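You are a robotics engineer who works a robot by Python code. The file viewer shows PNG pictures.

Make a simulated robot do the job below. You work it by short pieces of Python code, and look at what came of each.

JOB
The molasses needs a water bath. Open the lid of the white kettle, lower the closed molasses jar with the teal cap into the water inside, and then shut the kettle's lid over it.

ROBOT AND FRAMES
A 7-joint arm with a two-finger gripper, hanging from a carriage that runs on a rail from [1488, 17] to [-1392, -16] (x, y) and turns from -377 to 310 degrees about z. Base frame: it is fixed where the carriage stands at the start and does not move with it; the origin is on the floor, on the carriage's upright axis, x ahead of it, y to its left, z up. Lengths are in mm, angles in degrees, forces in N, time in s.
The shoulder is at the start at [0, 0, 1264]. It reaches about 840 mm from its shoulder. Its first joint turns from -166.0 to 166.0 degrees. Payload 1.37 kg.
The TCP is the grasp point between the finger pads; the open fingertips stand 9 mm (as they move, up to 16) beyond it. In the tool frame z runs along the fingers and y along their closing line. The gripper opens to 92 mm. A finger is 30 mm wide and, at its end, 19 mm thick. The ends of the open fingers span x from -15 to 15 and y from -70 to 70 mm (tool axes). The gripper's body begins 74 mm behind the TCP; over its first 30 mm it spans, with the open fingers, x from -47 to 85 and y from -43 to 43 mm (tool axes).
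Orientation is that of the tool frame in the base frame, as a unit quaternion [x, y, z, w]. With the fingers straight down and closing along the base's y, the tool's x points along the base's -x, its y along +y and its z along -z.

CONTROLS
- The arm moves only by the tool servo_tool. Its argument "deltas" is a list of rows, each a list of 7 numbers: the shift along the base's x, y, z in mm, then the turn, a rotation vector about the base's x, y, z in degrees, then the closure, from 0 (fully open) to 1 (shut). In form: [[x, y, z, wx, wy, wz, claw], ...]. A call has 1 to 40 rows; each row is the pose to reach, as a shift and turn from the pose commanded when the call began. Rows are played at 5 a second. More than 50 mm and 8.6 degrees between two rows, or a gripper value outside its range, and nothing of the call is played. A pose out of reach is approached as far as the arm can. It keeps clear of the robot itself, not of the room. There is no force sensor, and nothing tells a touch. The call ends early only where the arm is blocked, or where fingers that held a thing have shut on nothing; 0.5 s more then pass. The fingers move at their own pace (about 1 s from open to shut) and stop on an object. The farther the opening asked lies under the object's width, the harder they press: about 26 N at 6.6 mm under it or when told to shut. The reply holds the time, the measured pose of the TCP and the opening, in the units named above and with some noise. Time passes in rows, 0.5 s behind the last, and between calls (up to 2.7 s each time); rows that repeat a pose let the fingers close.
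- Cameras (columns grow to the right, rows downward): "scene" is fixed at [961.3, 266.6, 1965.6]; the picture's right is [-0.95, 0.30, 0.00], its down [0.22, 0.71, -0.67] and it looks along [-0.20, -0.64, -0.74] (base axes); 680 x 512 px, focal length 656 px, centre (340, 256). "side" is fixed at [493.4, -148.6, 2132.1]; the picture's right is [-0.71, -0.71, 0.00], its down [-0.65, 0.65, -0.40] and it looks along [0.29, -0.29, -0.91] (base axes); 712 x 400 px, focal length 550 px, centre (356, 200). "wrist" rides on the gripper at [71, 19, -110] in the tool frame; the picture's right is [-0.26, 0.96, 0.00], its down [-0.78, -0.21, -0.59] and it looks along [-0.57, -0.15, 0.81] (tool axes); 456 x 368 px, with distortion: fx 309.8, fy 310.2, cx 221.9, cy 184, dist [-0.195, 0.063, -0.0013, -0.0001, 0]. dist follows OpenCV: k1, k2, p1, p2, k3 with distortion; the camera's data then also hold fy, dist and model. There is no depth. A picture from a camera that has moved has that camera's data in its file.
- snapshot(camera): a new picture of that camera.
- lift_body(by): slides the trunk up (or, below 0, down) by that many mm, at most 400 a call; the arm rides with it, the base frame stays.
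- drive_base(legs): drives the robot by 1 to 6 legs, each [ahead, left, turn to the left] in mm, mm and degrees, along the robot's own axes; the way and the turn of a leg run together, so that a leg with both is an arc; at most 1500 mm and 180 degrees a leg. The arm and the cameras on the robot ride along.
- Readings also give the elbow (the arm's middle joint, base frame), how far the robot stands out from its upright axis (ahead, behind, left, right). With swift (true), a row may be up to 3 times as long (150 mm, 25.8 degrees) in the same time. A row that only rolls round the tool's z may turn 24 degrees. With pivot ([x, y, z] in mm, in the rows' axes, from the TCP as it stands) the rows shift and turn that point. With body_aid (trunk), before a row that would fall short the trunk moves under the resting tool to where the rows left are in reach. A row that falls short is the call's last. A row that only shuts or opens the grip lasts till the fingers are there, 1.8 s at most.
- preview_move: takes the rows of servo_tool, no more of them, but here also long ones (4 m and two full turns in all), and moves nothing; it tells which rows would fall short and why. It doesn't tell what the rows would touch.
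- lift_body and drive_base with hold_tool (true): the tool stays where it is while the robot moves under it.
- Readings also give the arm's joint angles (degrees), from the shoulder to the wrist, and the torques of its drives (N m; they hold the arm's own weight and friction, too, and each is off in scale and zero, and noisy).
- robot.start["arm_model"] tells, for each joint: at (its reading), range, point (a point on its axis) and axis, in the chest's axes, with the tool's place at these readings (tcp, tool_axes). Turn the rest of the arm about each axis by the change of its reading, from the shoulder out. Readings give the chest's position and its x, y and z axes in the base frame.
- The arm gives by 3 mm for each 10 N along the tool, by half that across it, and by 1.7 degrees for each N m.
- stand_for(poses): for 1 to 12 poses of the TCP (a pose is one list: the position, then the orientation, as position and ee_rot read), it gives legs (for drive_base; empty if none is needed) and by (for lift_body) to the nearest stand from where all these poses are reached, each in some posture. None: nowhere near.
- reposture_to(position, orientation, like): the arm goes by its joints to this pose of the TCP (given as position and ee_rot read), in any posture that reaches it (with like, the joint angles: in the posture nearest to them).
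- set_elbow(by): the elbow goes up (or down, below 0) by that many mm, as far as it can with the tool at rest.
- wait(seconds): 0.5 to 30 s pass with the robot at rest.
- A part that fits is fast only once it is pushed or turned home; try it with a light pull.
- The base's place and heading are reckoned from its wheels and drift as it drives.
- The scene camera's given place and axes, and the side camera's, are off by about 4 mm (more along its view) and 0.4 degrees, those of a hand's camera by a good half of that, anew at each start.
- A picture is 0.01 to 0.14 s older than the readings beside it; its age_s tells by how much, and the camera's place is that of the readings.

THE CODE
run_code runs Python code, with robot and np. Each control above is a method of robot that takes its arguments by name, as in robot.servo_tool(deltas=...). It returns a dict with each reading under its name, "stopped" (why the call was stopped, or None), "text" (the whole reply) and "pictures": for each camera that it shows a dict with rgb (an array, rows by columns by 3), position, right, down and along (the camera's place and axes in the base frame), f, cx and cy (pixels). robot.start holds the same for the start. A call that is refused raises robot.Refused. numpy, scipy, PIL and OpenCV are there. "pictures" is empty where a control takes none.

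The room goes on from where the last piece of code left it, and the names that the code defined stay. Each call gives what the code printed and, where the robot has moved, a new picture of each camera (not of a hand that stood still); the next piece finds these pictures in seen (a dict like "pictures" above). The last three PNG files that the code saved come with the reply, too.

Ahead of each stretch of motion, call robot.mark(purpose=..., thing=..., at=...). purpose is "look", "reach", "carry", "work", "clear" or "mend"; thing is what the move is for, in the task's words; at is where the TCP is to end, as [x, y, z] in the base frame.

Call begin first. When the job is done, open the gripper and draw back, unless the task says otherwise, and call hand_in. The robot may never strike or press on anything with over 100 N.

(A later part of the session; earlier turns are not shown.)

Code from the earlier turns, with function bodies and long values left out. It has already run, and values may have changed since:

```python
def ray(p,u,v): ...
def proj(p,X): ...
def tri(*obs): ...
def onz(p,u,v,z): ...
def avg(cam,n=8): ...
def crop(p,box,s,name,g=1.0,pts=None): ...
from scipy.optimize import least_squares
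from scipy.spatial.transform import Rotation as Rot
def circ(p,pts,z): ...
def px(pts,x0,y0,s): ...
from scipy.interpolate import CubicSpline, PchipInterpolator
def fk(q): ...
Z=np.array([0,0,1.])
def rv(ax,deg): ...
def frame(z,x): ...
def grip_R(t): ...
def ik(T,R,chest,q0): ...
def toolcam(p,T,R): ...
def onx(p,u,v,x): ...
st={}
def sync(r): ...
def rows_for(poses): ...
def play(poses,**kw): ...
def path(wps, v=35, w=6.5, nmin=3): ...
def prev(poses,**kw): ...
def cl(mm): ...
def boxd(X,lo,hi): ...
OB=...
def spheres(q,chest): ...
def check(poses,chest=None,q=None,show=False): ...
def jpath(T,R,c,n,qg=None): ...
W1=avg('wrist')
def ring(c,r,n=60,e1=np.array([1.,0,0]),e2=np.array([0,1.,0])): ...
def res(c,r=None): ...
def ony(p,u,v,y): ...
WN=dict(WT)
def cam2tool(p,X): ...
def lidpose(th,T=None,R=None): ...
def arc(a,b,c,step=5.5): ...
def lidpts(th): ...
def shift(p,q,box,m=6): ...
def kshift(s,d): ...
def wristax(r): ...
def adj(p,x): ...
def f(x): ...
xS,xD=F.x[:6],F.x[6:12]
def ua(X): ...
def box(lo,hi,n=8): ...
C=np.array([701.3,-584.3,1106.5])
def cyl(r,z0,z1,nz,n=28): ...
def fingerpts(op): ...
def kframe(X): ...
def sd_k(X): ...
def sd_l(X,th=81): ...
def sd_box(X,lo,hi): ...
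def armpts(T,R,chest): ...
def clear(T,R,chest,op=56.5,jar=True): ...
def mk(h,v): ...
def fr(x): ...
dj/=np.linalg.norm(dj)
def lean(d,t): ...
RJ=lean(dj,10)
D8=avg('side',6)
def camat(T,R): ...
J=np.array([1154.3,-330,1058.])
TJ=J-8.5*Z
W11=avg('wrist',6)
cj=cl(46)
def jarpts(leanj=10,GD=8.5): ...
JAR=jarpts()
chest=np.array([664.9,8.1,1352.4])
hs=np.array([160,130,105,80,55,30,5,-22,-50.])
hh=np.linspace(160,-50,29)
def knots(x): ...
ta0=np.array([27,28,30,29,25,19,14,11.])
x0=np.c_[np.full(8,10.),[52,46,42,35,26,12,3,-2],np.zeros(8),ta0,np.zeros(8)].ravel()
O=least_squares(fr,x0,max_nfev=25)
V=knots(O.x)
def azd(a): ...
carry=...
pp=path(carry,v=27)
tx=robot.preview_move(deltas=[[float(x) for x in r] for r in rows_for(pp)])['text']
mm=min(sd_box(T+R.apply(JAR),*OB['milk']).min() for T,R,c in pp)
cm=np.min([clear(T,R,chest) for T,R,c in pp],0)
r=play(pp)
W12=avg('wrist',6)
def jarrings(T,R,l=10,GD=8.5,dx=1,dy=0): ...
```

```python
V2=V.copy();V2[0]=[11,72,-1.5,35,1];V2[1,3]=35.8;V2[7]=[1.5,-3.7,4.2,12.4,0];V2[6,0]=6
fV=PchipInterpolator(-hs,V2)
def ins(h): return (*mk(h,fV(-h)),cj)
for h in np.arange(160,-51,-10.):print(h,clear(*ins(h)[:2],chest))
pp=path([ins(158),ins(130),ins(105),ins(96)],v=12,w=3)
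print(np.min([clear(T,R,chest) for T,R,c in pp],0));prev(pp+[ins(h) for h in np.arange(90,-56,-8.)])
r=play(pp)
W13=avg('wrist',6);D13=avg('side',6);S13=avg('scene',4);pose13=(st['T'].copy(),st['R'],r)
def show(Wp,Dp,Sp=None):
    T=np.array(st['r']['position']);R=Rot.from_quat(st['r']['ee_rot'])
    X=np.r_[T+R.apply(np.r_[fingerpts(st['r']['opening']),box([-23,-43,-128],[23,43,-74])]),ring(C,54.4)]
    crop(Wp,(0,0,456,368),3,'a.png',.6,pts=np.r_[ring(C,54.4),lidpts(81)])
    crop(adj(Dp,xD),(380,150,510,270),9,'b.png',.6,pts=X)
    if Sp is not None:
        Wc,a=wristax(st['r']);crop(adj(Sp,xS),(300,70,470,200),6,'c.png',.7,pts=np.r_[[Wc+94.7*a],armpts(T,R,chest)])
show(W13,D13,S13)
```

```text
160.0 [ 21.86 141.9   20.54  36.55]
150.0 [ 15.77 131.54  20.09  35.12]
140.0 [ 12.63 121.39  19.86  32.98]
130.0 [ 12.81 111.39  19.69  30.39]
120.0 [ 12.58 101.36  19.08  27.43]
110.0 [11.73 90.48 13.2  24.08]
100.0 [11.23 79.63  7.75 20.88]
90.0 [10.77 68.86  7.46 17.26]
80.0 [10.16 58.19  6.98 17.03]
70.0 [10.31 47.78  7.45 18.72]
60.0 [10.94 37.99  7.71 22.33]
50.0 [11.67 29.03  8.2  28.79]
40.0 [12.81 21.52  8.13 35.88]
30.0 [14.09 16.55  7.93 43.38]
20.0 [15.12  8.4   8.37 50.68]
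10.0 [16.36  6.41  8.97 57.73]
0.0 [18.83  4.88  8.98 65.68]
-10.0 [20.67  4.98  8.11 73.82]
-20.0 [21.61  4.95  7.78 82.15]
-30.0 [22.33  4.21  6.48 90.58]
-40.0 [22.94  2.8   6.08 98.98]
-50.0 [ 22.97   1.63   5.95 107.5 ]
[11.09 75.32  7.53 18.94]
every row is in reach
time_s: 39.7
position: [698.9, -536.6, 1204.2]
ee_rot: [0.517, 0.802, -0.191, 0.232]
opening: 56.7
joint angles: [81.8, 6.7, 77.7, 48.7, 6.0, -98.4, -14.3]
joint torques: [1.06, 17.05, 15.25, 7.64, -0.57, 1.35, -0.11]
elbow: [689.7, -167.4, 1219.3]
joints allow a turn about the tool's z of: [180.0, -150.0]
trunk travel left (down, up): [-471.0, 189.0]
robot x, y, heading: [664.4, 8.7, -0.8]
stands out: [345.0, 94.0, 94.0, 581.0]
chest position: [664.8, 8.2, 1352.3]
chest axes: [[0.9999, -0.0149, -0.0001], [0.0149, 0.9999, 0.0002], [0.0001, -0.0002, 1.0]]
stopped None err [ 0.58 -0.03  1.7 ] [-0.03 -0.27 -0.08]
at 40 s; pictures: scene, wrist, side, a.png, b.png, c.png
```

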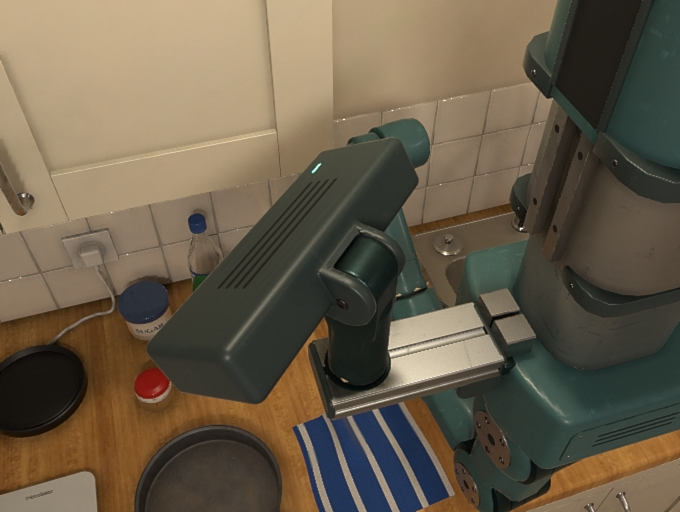

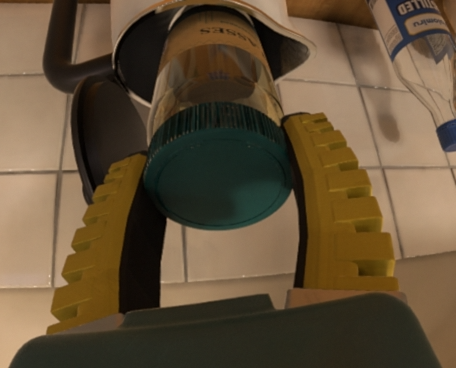

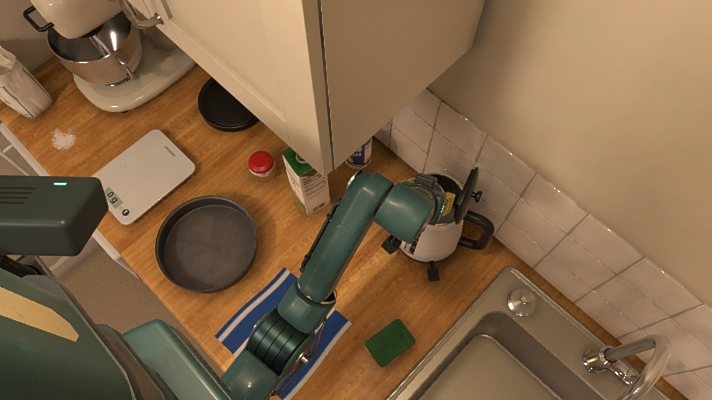

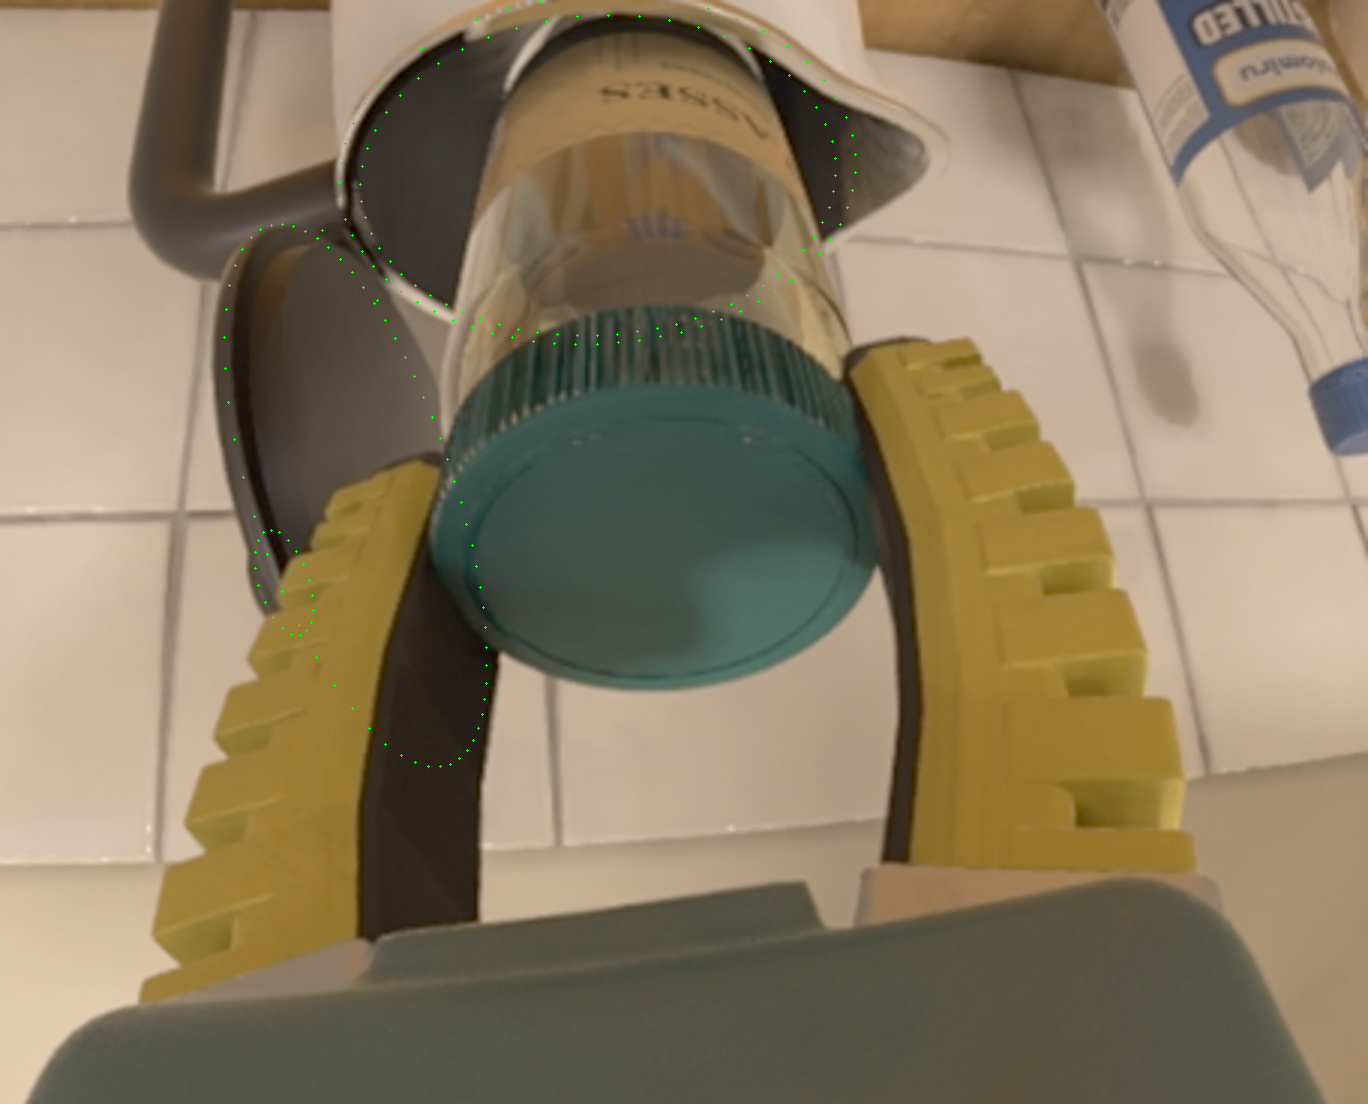

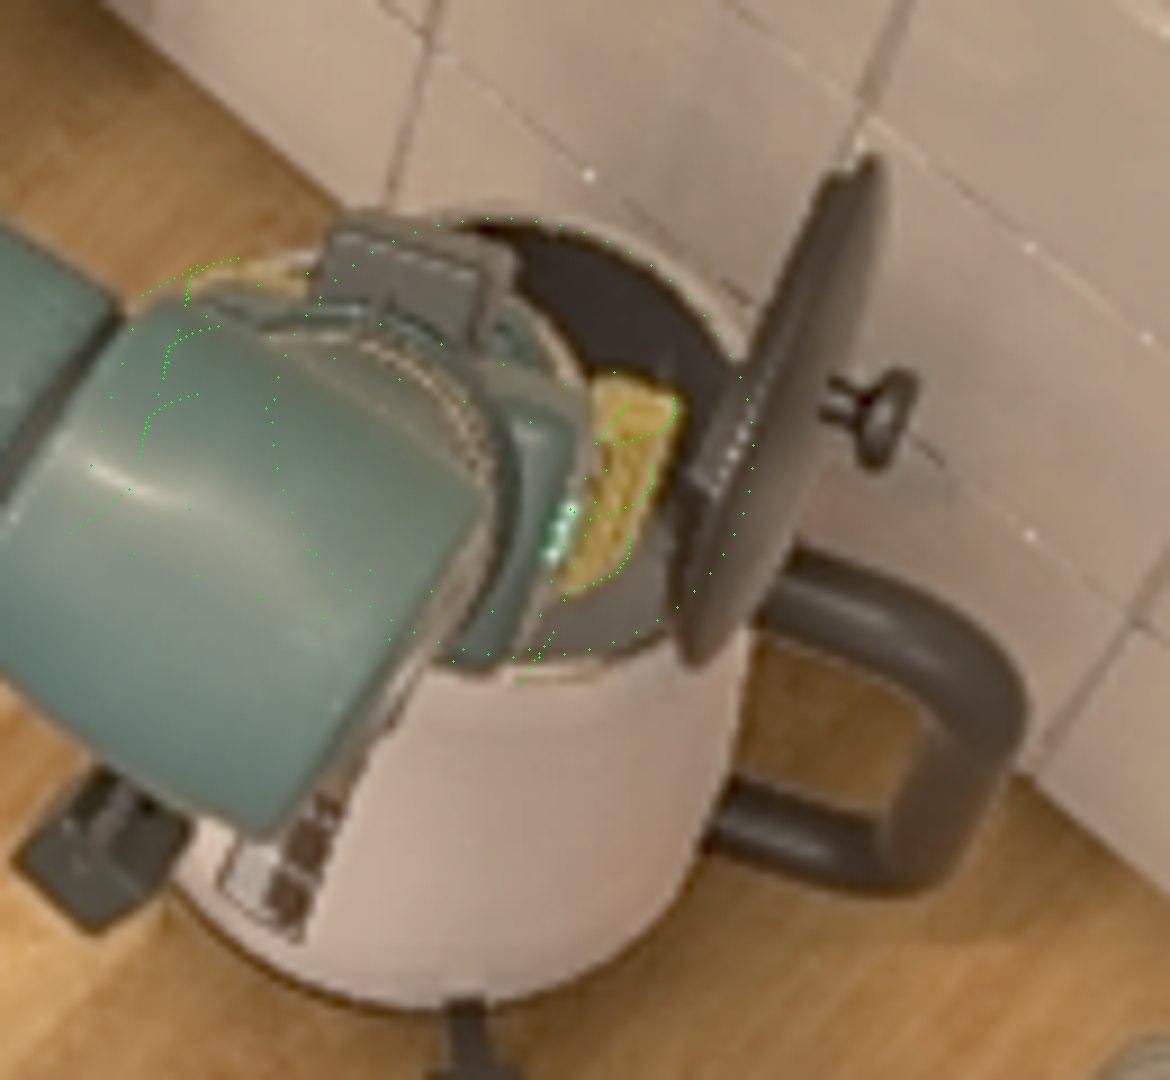

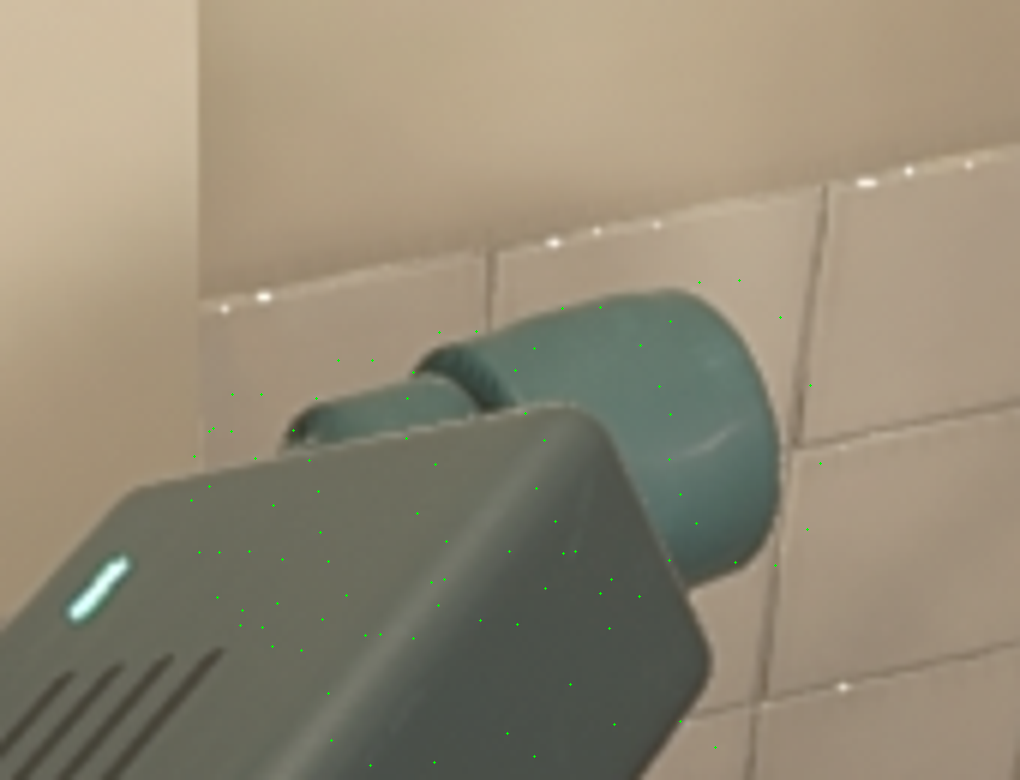

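```python
st['T']=st['T']+[0.7,0,0.7]
JAR=jarpts(11.5)
pp=[ins(h) for h in (93,87,79,71,63,55,47,39,31,23,17,14)]
print(np.min([clear(T,R,chest) for T,R,c in pp],0))
r=play(pp)
W14=avg('wrist',6);D14=avg('side',6);pose14=(st['T'].copy(),st['R'],r)
show(W14,D14)
print([shift(W11,w,(195,22,255,52),8) for w in (W12,W13,W14)],shift(D8,D14,(470,205,496,252)))
```

```text
[ 8.9   6.62  7.   16.34]
time_s: 42.6
position: [706.6, -579.1, 1120.2]
ee_rot: [0.556, 0.815, -0.127, 0.1]
opening: 56.7
joint angles: [78.6, 30.1, 56.6, 27.4, -2.0, -95.6, -11.4]
joint torques: [0.38, 19.68, 16.03, 8.72, -1.04, 0.77, 0.06]
elbow: [707.2, -221.9, 1243.7]
joints allow a turn about the tool's z of: [180.0, -160.0]
trunk travel left (down, up): [-471.0, 189.0]
robot x, y, heading: [664.4, 8.7, -0.8]
stands out: [345.0, 94.0, 94.0, 621.0]
chest position: [664.9, 8.2, 1352.3]
chest axes: [[0.9999, -0.0148, 0.0001], [0.0148, 0.9999, 0.0002], [-0.0001, -0.0002, 1.0]]
stopped None err [-0.84  1.24 -0.3 ] [ 0.18  0.21 -0.17]
[(array([ 0.25, -0.5 ]), 0.68), (array([ 0.5 , -2.38]), 0.63), (array([ 8., -8.]), 0.53)] (array([0., 0.]), 0.97)
at 43 s; pictures: scene, wrist, side, a.png, b.png
```

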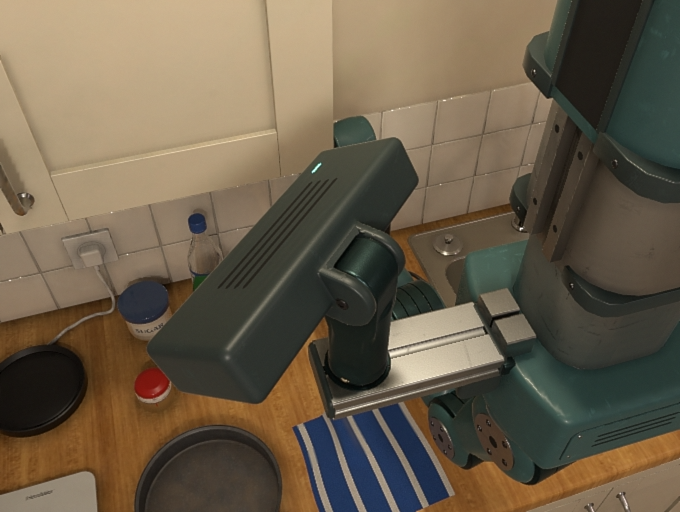

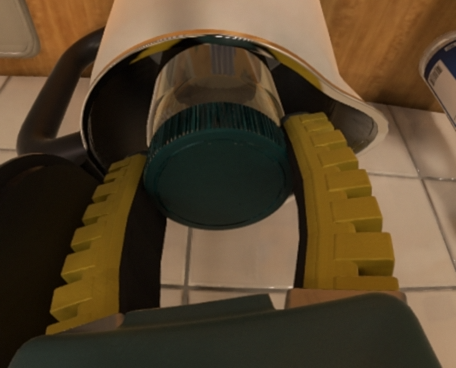

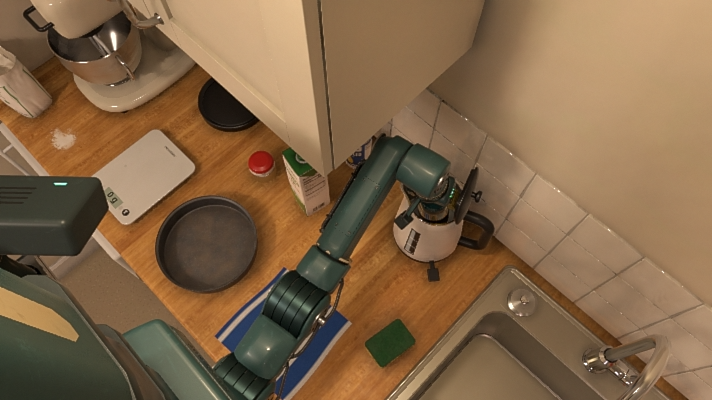

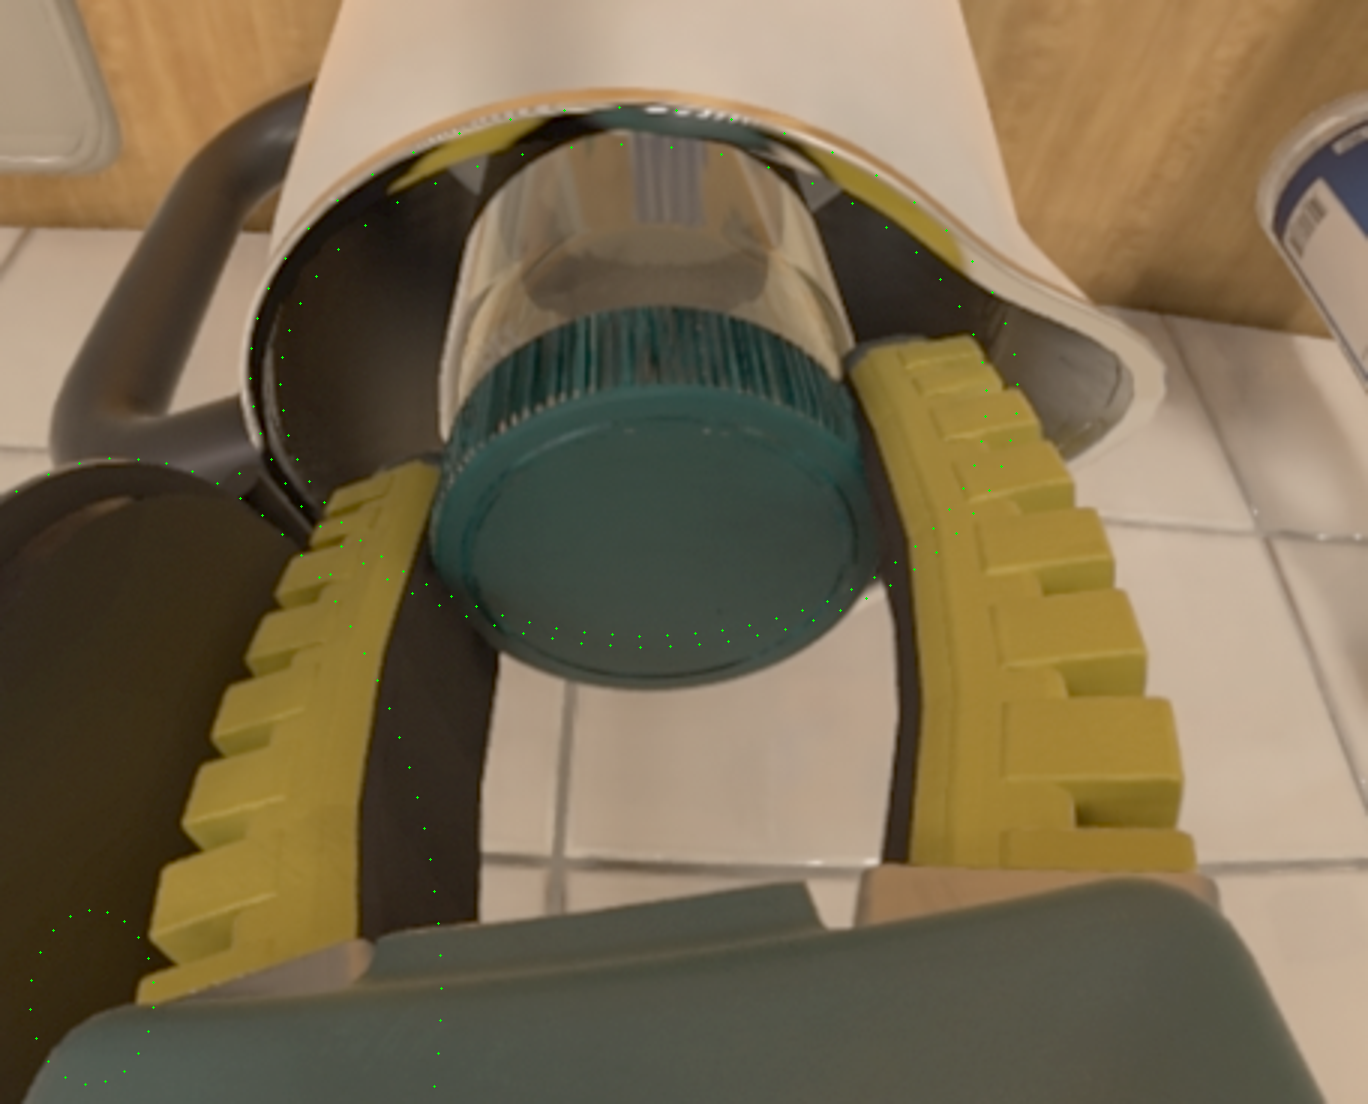

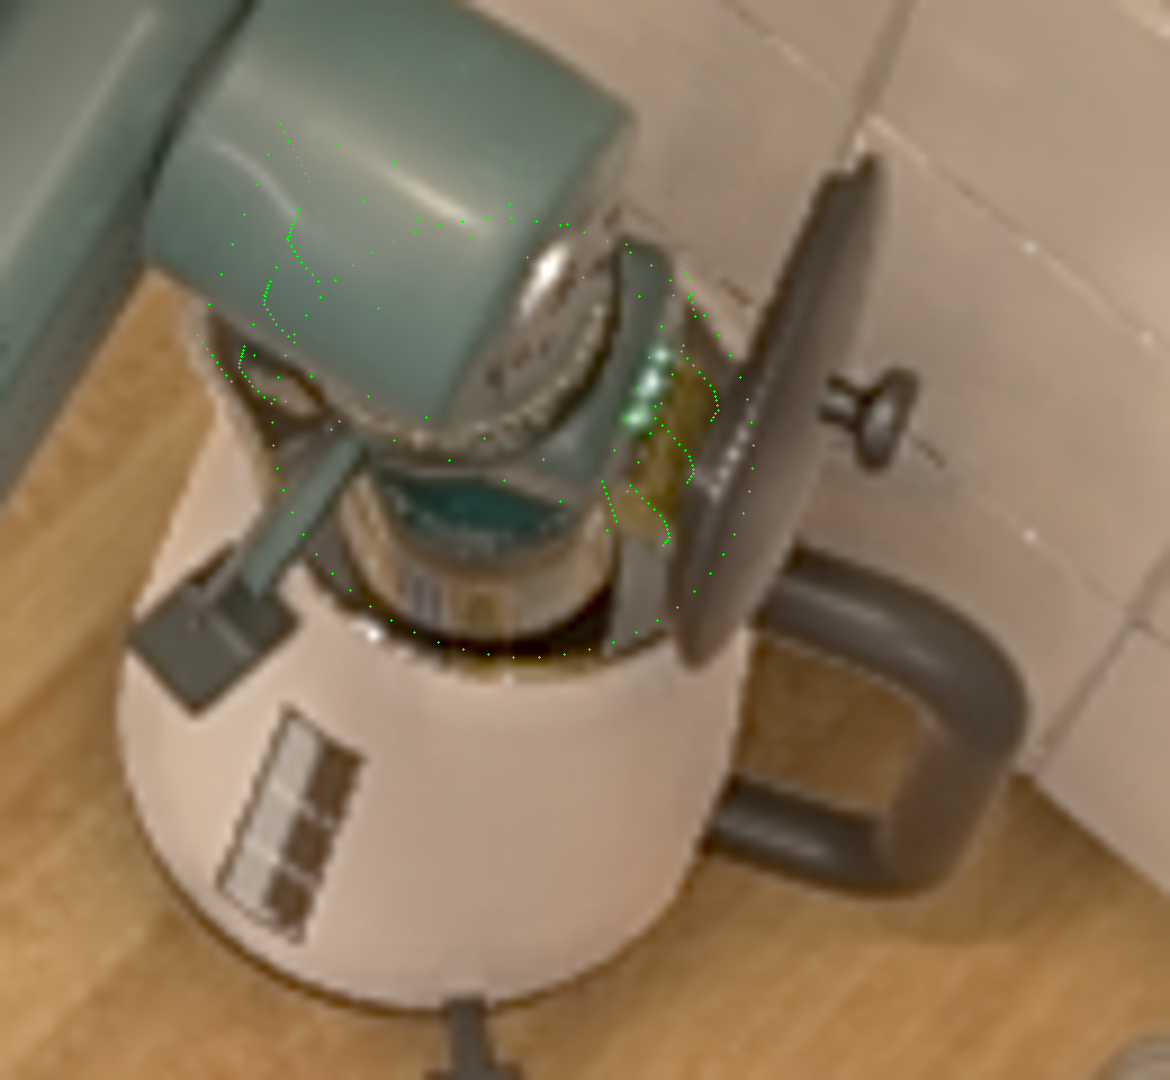

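```python
from scipy.optimize import brentq
def oncone(p,u,v):
    o,d=ray(p,u,v);ts=np.linspace(50,450,4000);X=o+np.outer(ts,d);rr=np.linalg.norm(X[:,:2]-C[:2],axis=1)-(58.5+0.108*(1104-X[:,2]));return X[np.argmax(rr<0)]
print([oncone(W1,u/3,v/3)[2].round() for u,v in((290,12),(275,86),(260,181))])
V2[-1]=[2.8,-5.5,1.0,11.5,0];V2[7]=[1.5,-3.7,3.8,13,0];fV=PchipInterpolator(-hs,V2)
def ins(h): return (*mk(h,fV(-max(h,-50))),cj)
pp=[ins(h) for h in (11,5,-2,-9,-16,-22,-28,-32,-35)]
r=play(pp)
W15=avg('wrist',6);D15=avg('side',6);show(W15,D15);print(shift(D8,D15,(470,205,496,252)))
```

```text
[np.float64(949.0), np.float64(980.0), np.float64(1014.0)]
time_s: 44.7
position: [702.1, -587.7, 1070.1]
ee_rot: [0.567, 0.817, -0.08, 0.071]
opening: 56.7
joint angles: [79.6, 38.6, 45.5, 20.4, -0.5, -92.2, -11.1]
joint torques: [0.79, 21.86, 16.64, 7.9, -1.11, 0.61, 0.01]
elbow: [707.0, -241.6, 1248.2]
joints allow a turn about the tool's z of: [180.0, -160.0]
trunk travel left (down, up): [-471.0, 189.0]
robot x, y, heading: [664.4, 8.7, -0.8]
stands out: [345.0, 94.0, 94.0, 628.0]
chest position: [664.9, 8.3, 1352.3]
chest axes: [[0.9999, -0.0149, 0.0], [0.0149, 0.9999, 0.0003], [0.0, -0.0003, 1.0]]
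stopped None err [-2.32  0.42 -1.4 ] [0.06 0.24 0.17]
(array([0., 0.]), 0.97)
at 45 s; pictures: scene, wrist, side, a.png, b.png
```

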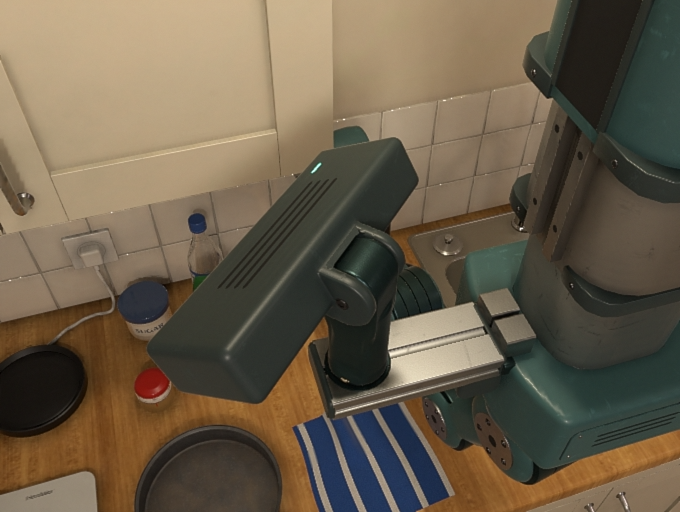

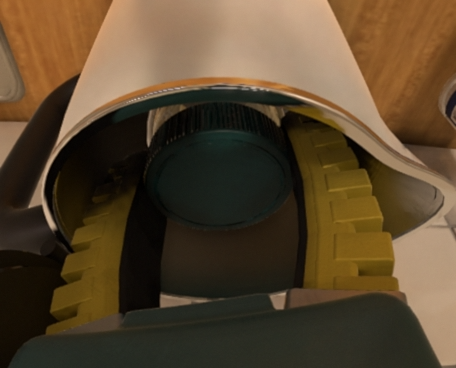

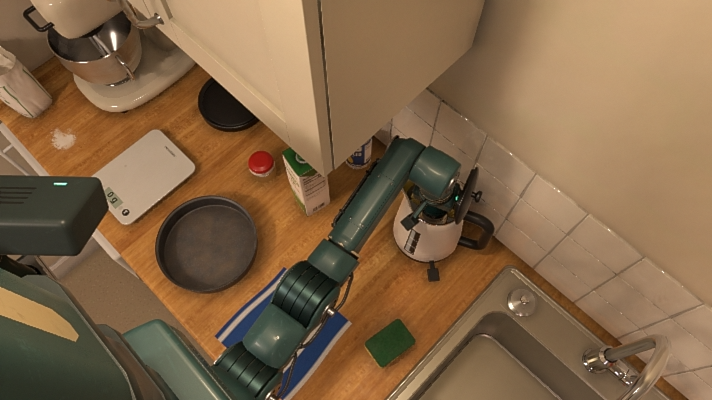

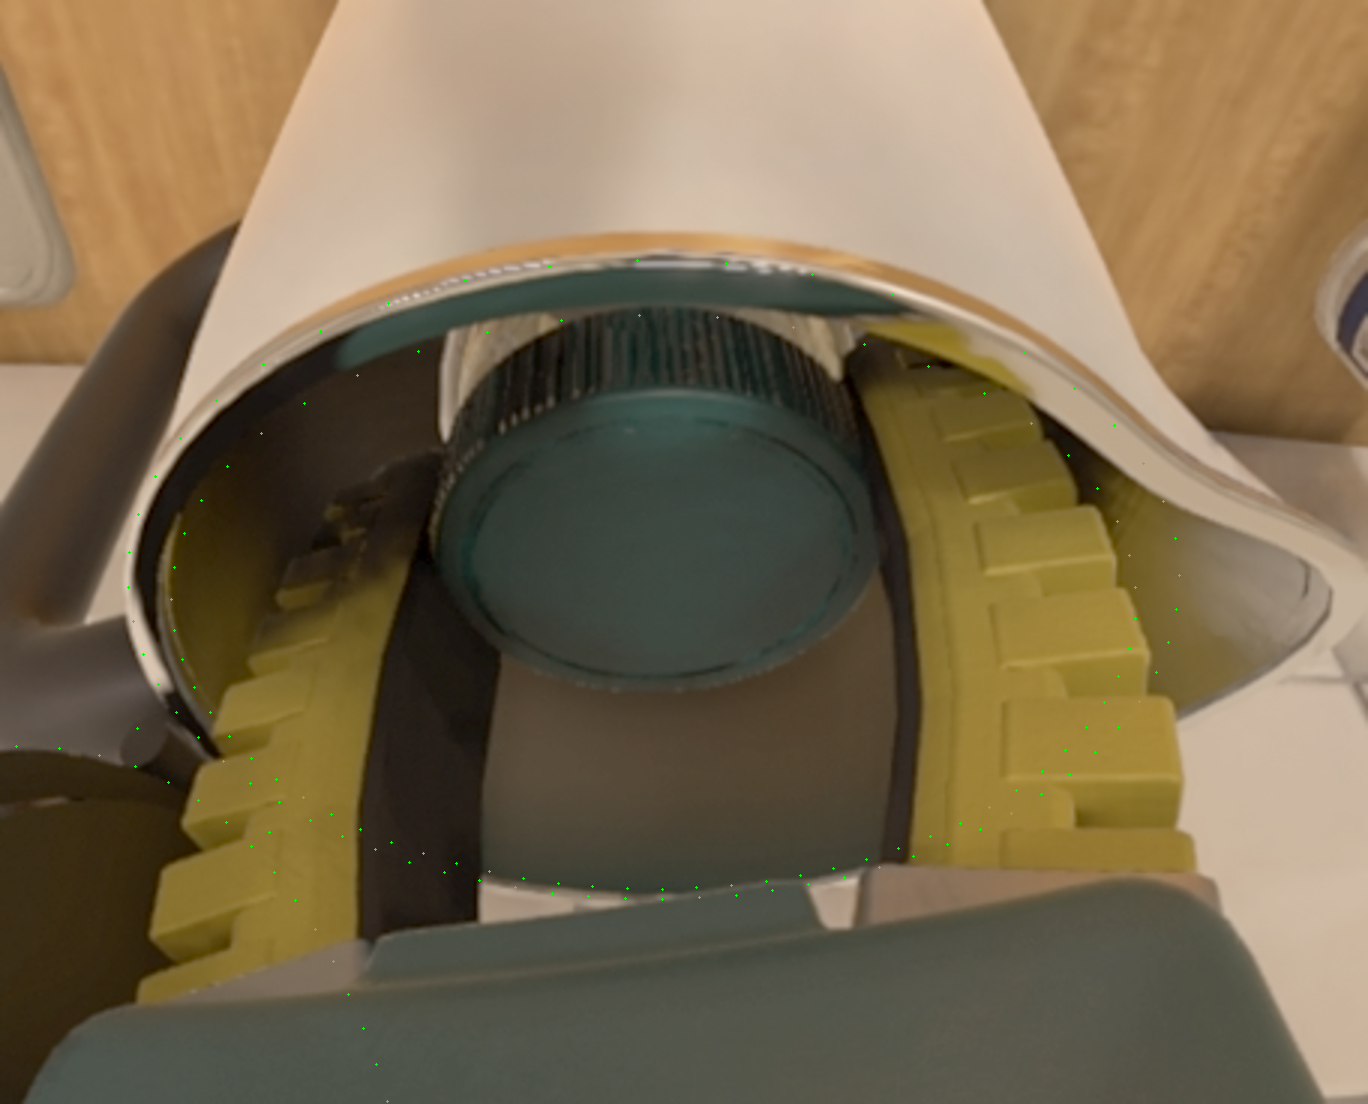

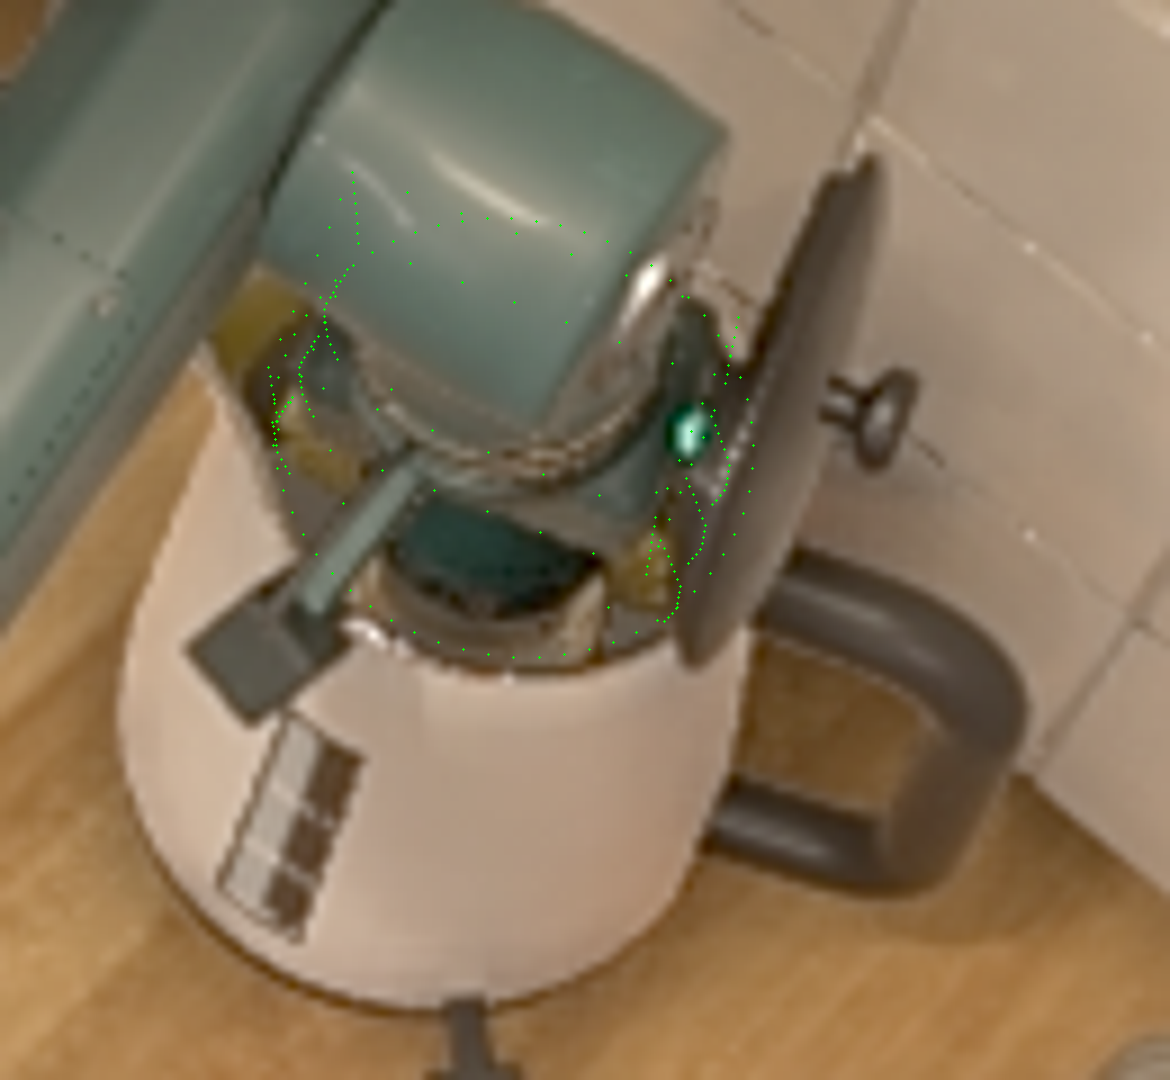

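```python
st['T']=st['T']+[-.8,0,-.5]
r=play([ins(h) for h in (-38,-42,-45,-47.5,-49.5)])
W16=avg('wrist',6);D16=avg('side',6);show(W16,D16);print(shift(D8,D16,(470,205,496,252)),shift(W15,W16,(165,190,280,240)))
```

```text
time_s: 45.8
position: [704.1, -589.5, 1063.3]
ee_rot: [0.569, 0.816, -0.069, 0.078]
opening: 56.7
joint angles: [80.0, 40.0, 43.5, 19.6, 1.0, -91.3, -11.0]
joint torques: [-0.15, 17.94, 11.4, 5.58, 0.0, 0.47, -0.05]
elbow: [705.9, -248.4, 1251.5]
joints allow a turn about the tool's z of: [180.0, -160.0]
trunk travel left (down, up): [-471.0, 189.0]
robot x, y, heading: [664.4, 8.7, -0.8]
stands out: [345.0, 94.0, 94.0, 630.0]
chest position: [664.6, 7.9, 1352.5]
chest axes: [[0.9999, -0.015, -0.0004], [0.015, 0.9999, -0.0002], [0.0004, 0.0002, 1.0]]
stopped None err [-1.64 -0.99  6.3 ] [-0.45  0.16  0.09]
(array([0., 0.]), 0.97) (array([-0.38,  0.12]), 0.9)
at 46 s; pictures: scene, wrist, side, a.png, b.png
```

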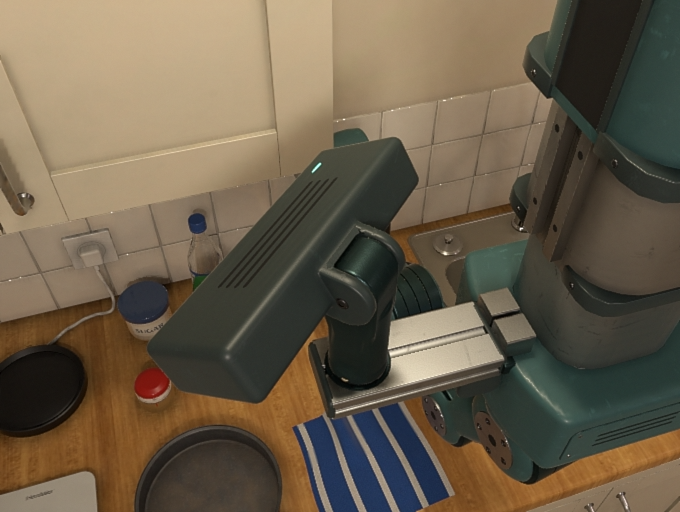

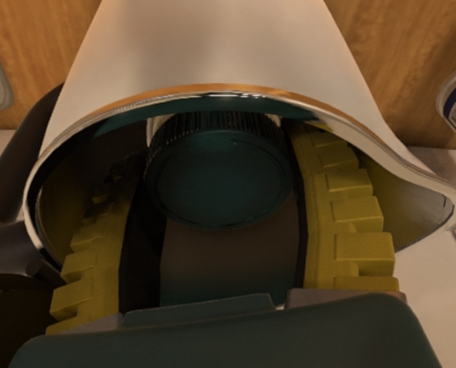

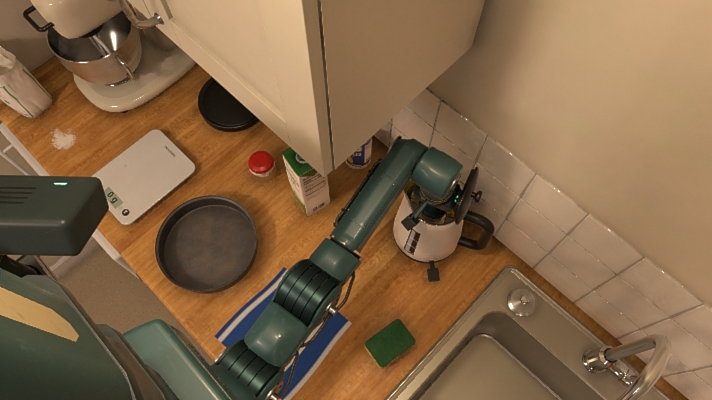

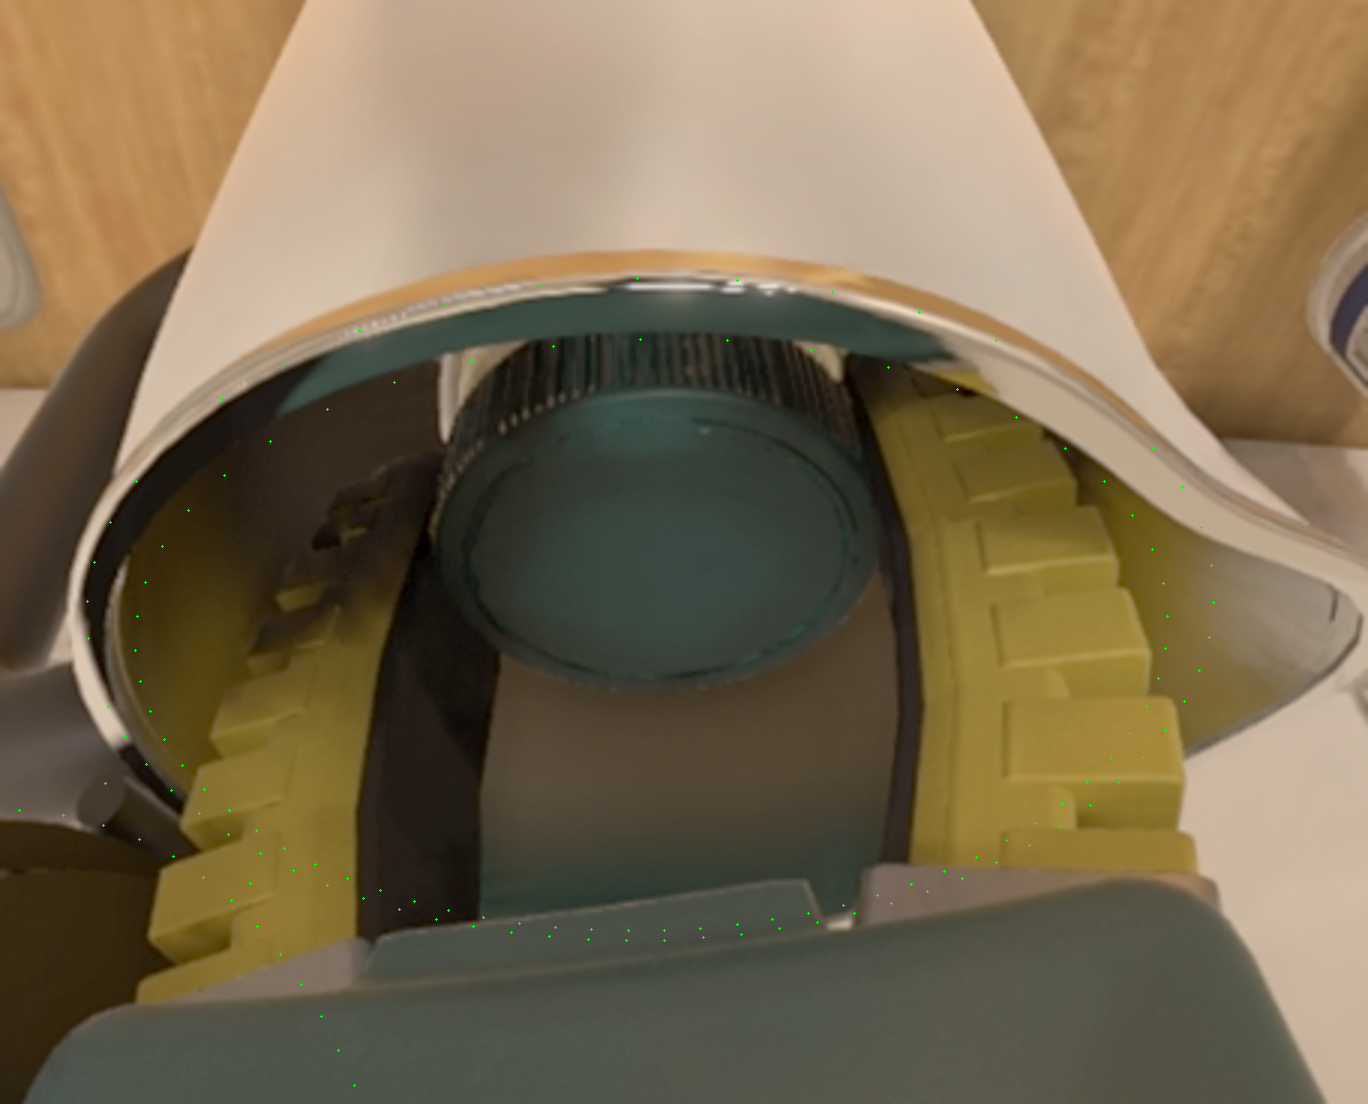

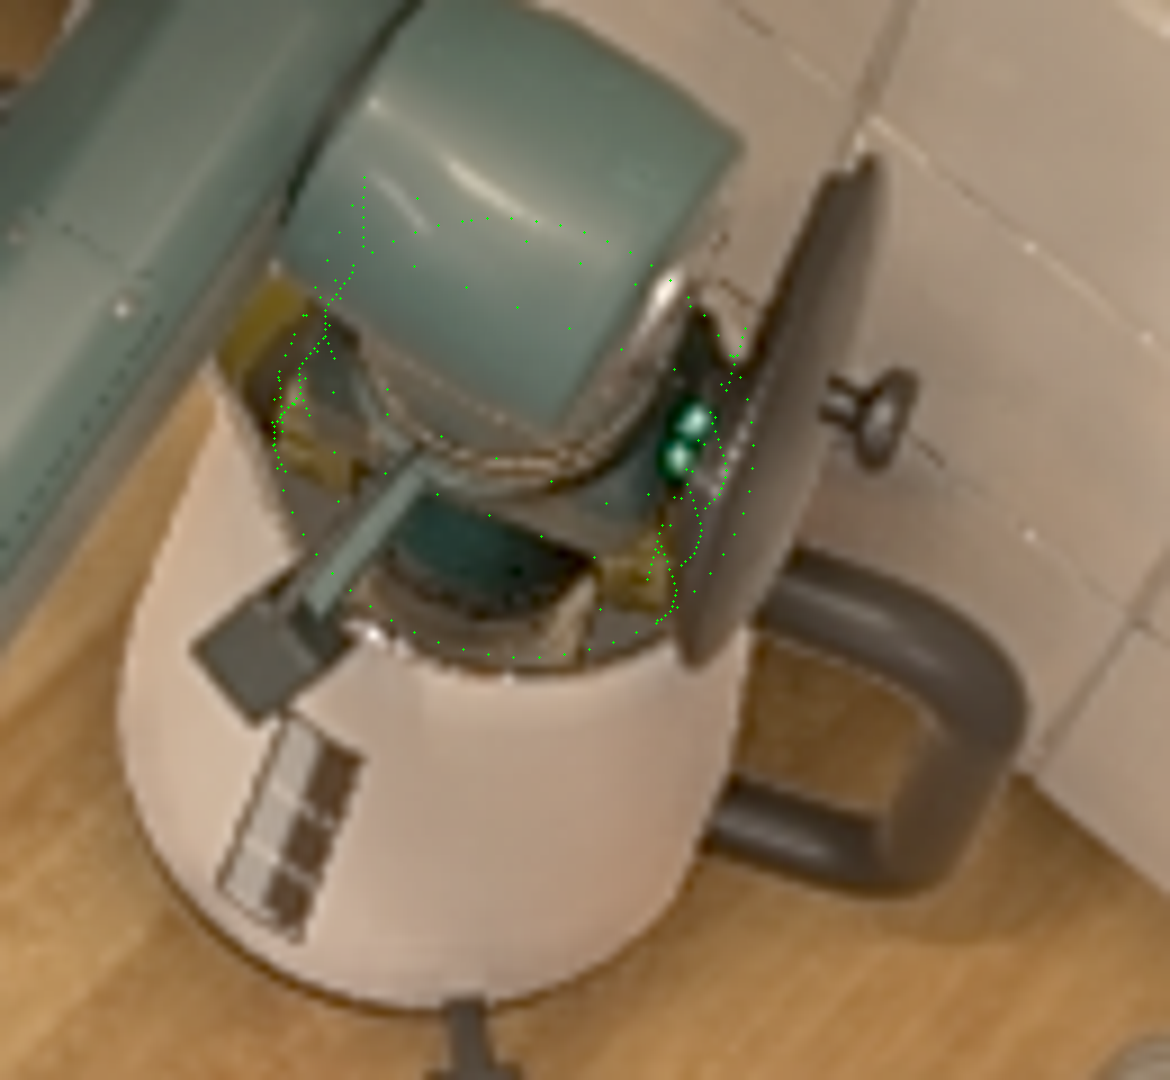

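```python
out=[(*mk(-45,[2.0,-5.5,1.0,11.5,0]),cl(58)),(*mk(-43.5,[2.0,-5.5,1.2,11.5,0]),cl(64)),(*mk(-43,[2.0,-5.5,1.2,11.5,0]),cl(64)),(*mk(-41,[2.0,-5,1.6,11.5,0]),cl(64)),
 (*mk(-35,[2.0,-4.5,2.6,12,0]),cl(64)),(*mk(-26,[2.2,-3.5,3.6,12.5,0]),cl(64)),(*mk(-15,[3,-2,4.5,13.5,0]),cl(64)),(*mk(-2,[5,-1,5,15,0]),cl(56)),(*mk(13,[7,2,5,17,0]),cl(48)),(*mk(26,[9,7,4.5,19,0]),cl(44)),(*mk(34,[10,12,4.5,21,0]),cl(44))]
for T,R,c in out:print(clear(T,R,chest,92*(1-c),False)[1:])
robot.mark(purpose='clear',thing='molasses jar',at=out[-1][0].tolist())
r=play(out[:2])
assert r['opening']>61.5
r=play(out[3:])
W17=avg('wrist',6);D17=avg('side',6);show(W17,D17);print(shift(D8,D17,(470,205,496,252)))
crop(W17,(0,0,456,368),3,'a.png',.5,pts=np.r_[ring([704,-589.5,1072],30),lidpts(81)])
```

```text
[  2.39   3.69 103.8 ]
[ -0.07   3.88 102.6 ]
[ -0.02   3.8  102.11]
[  0.21   4.35 100.29]
[ 0.35  5.58 95.24]
[ 0.93  6.92 87.39]
[ 1.29  6.83 78.01]
[ 5.1   9.01 66.8 ]
[ 9.47 10.57 54.21]
[15.89 11.02 44.5 ]
[20.78 10.76 38.51]
time_s: 46.4
position: [705.3, -589.5, 1062.4]
ee_rot: [0.569, 0.817, -0.064, 0.076]
opening: 64.5
joint angles: [80.0, 40.6, 43.1, 19.3, 1.1, -91.6, -11.0]
joint torques: [0.67, 19.89, 14.44, 6.67, -0.86, 0.27, -0.02]
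elbow: [706.6, -250.5, 1250.9]
joints allow a turn about the tool's z of: [180.0, -160.0]
trunk travel left (down, up): [-471.0, 189.0]
robot x, y, heading: [664.4, 8.7, -0.7]
stands out: [345.0, 94.0, 94.0, 630.0]
chest position: [664.9, 8.1, 1352.3]
chest axes: [[0.9999, -0.0147, 0.0], [0.0147, 0.9999, 0.0], [0.0, 0.0, 1.0]]
stopped None err [ 0.24 -0.72 -0.6 ] [ 0.19 -0.1   0.18]
time_s: 48.4
position: [705.7, -570.2, 1142.0]
ee_rot: [0.559, 0.808, -0.137, 0.127]
opening: 45.1
joint angles: [78.9, 24.6, 62.1, 32.7, -0.6, -97.8, -10.6]
joint torques: [1.07, 18.49, 13.29, 6.3, -0.73, 0.62, 0.01]
elbow: [707.0, -208.7, 1237.2]
joints allow a turn about the tool's z of: [180.0, -160.0]
trunk travel left (down, up): [-471.0, 189.0]
robot x, y, heading: [664.4, 8.7, -0.8]
stands out: [345.0, 94.0, 94.0, 608.0]
chest position: [664.8, 8.1, 1352.3]
chest axes: [[0.9999, -0.0149, -0.0001], [0.0149, 0.9999, 0.0001], [0.0001, -0.0001, 1.0]]
stopped None err [-0.89 -0.6   1.5 ] [-0.14  0.01 -0.19]
(array([-0.12, -0.12]), 0.96)
at 48 s; pictures: scene, wrist, side, b.png, a.png
```

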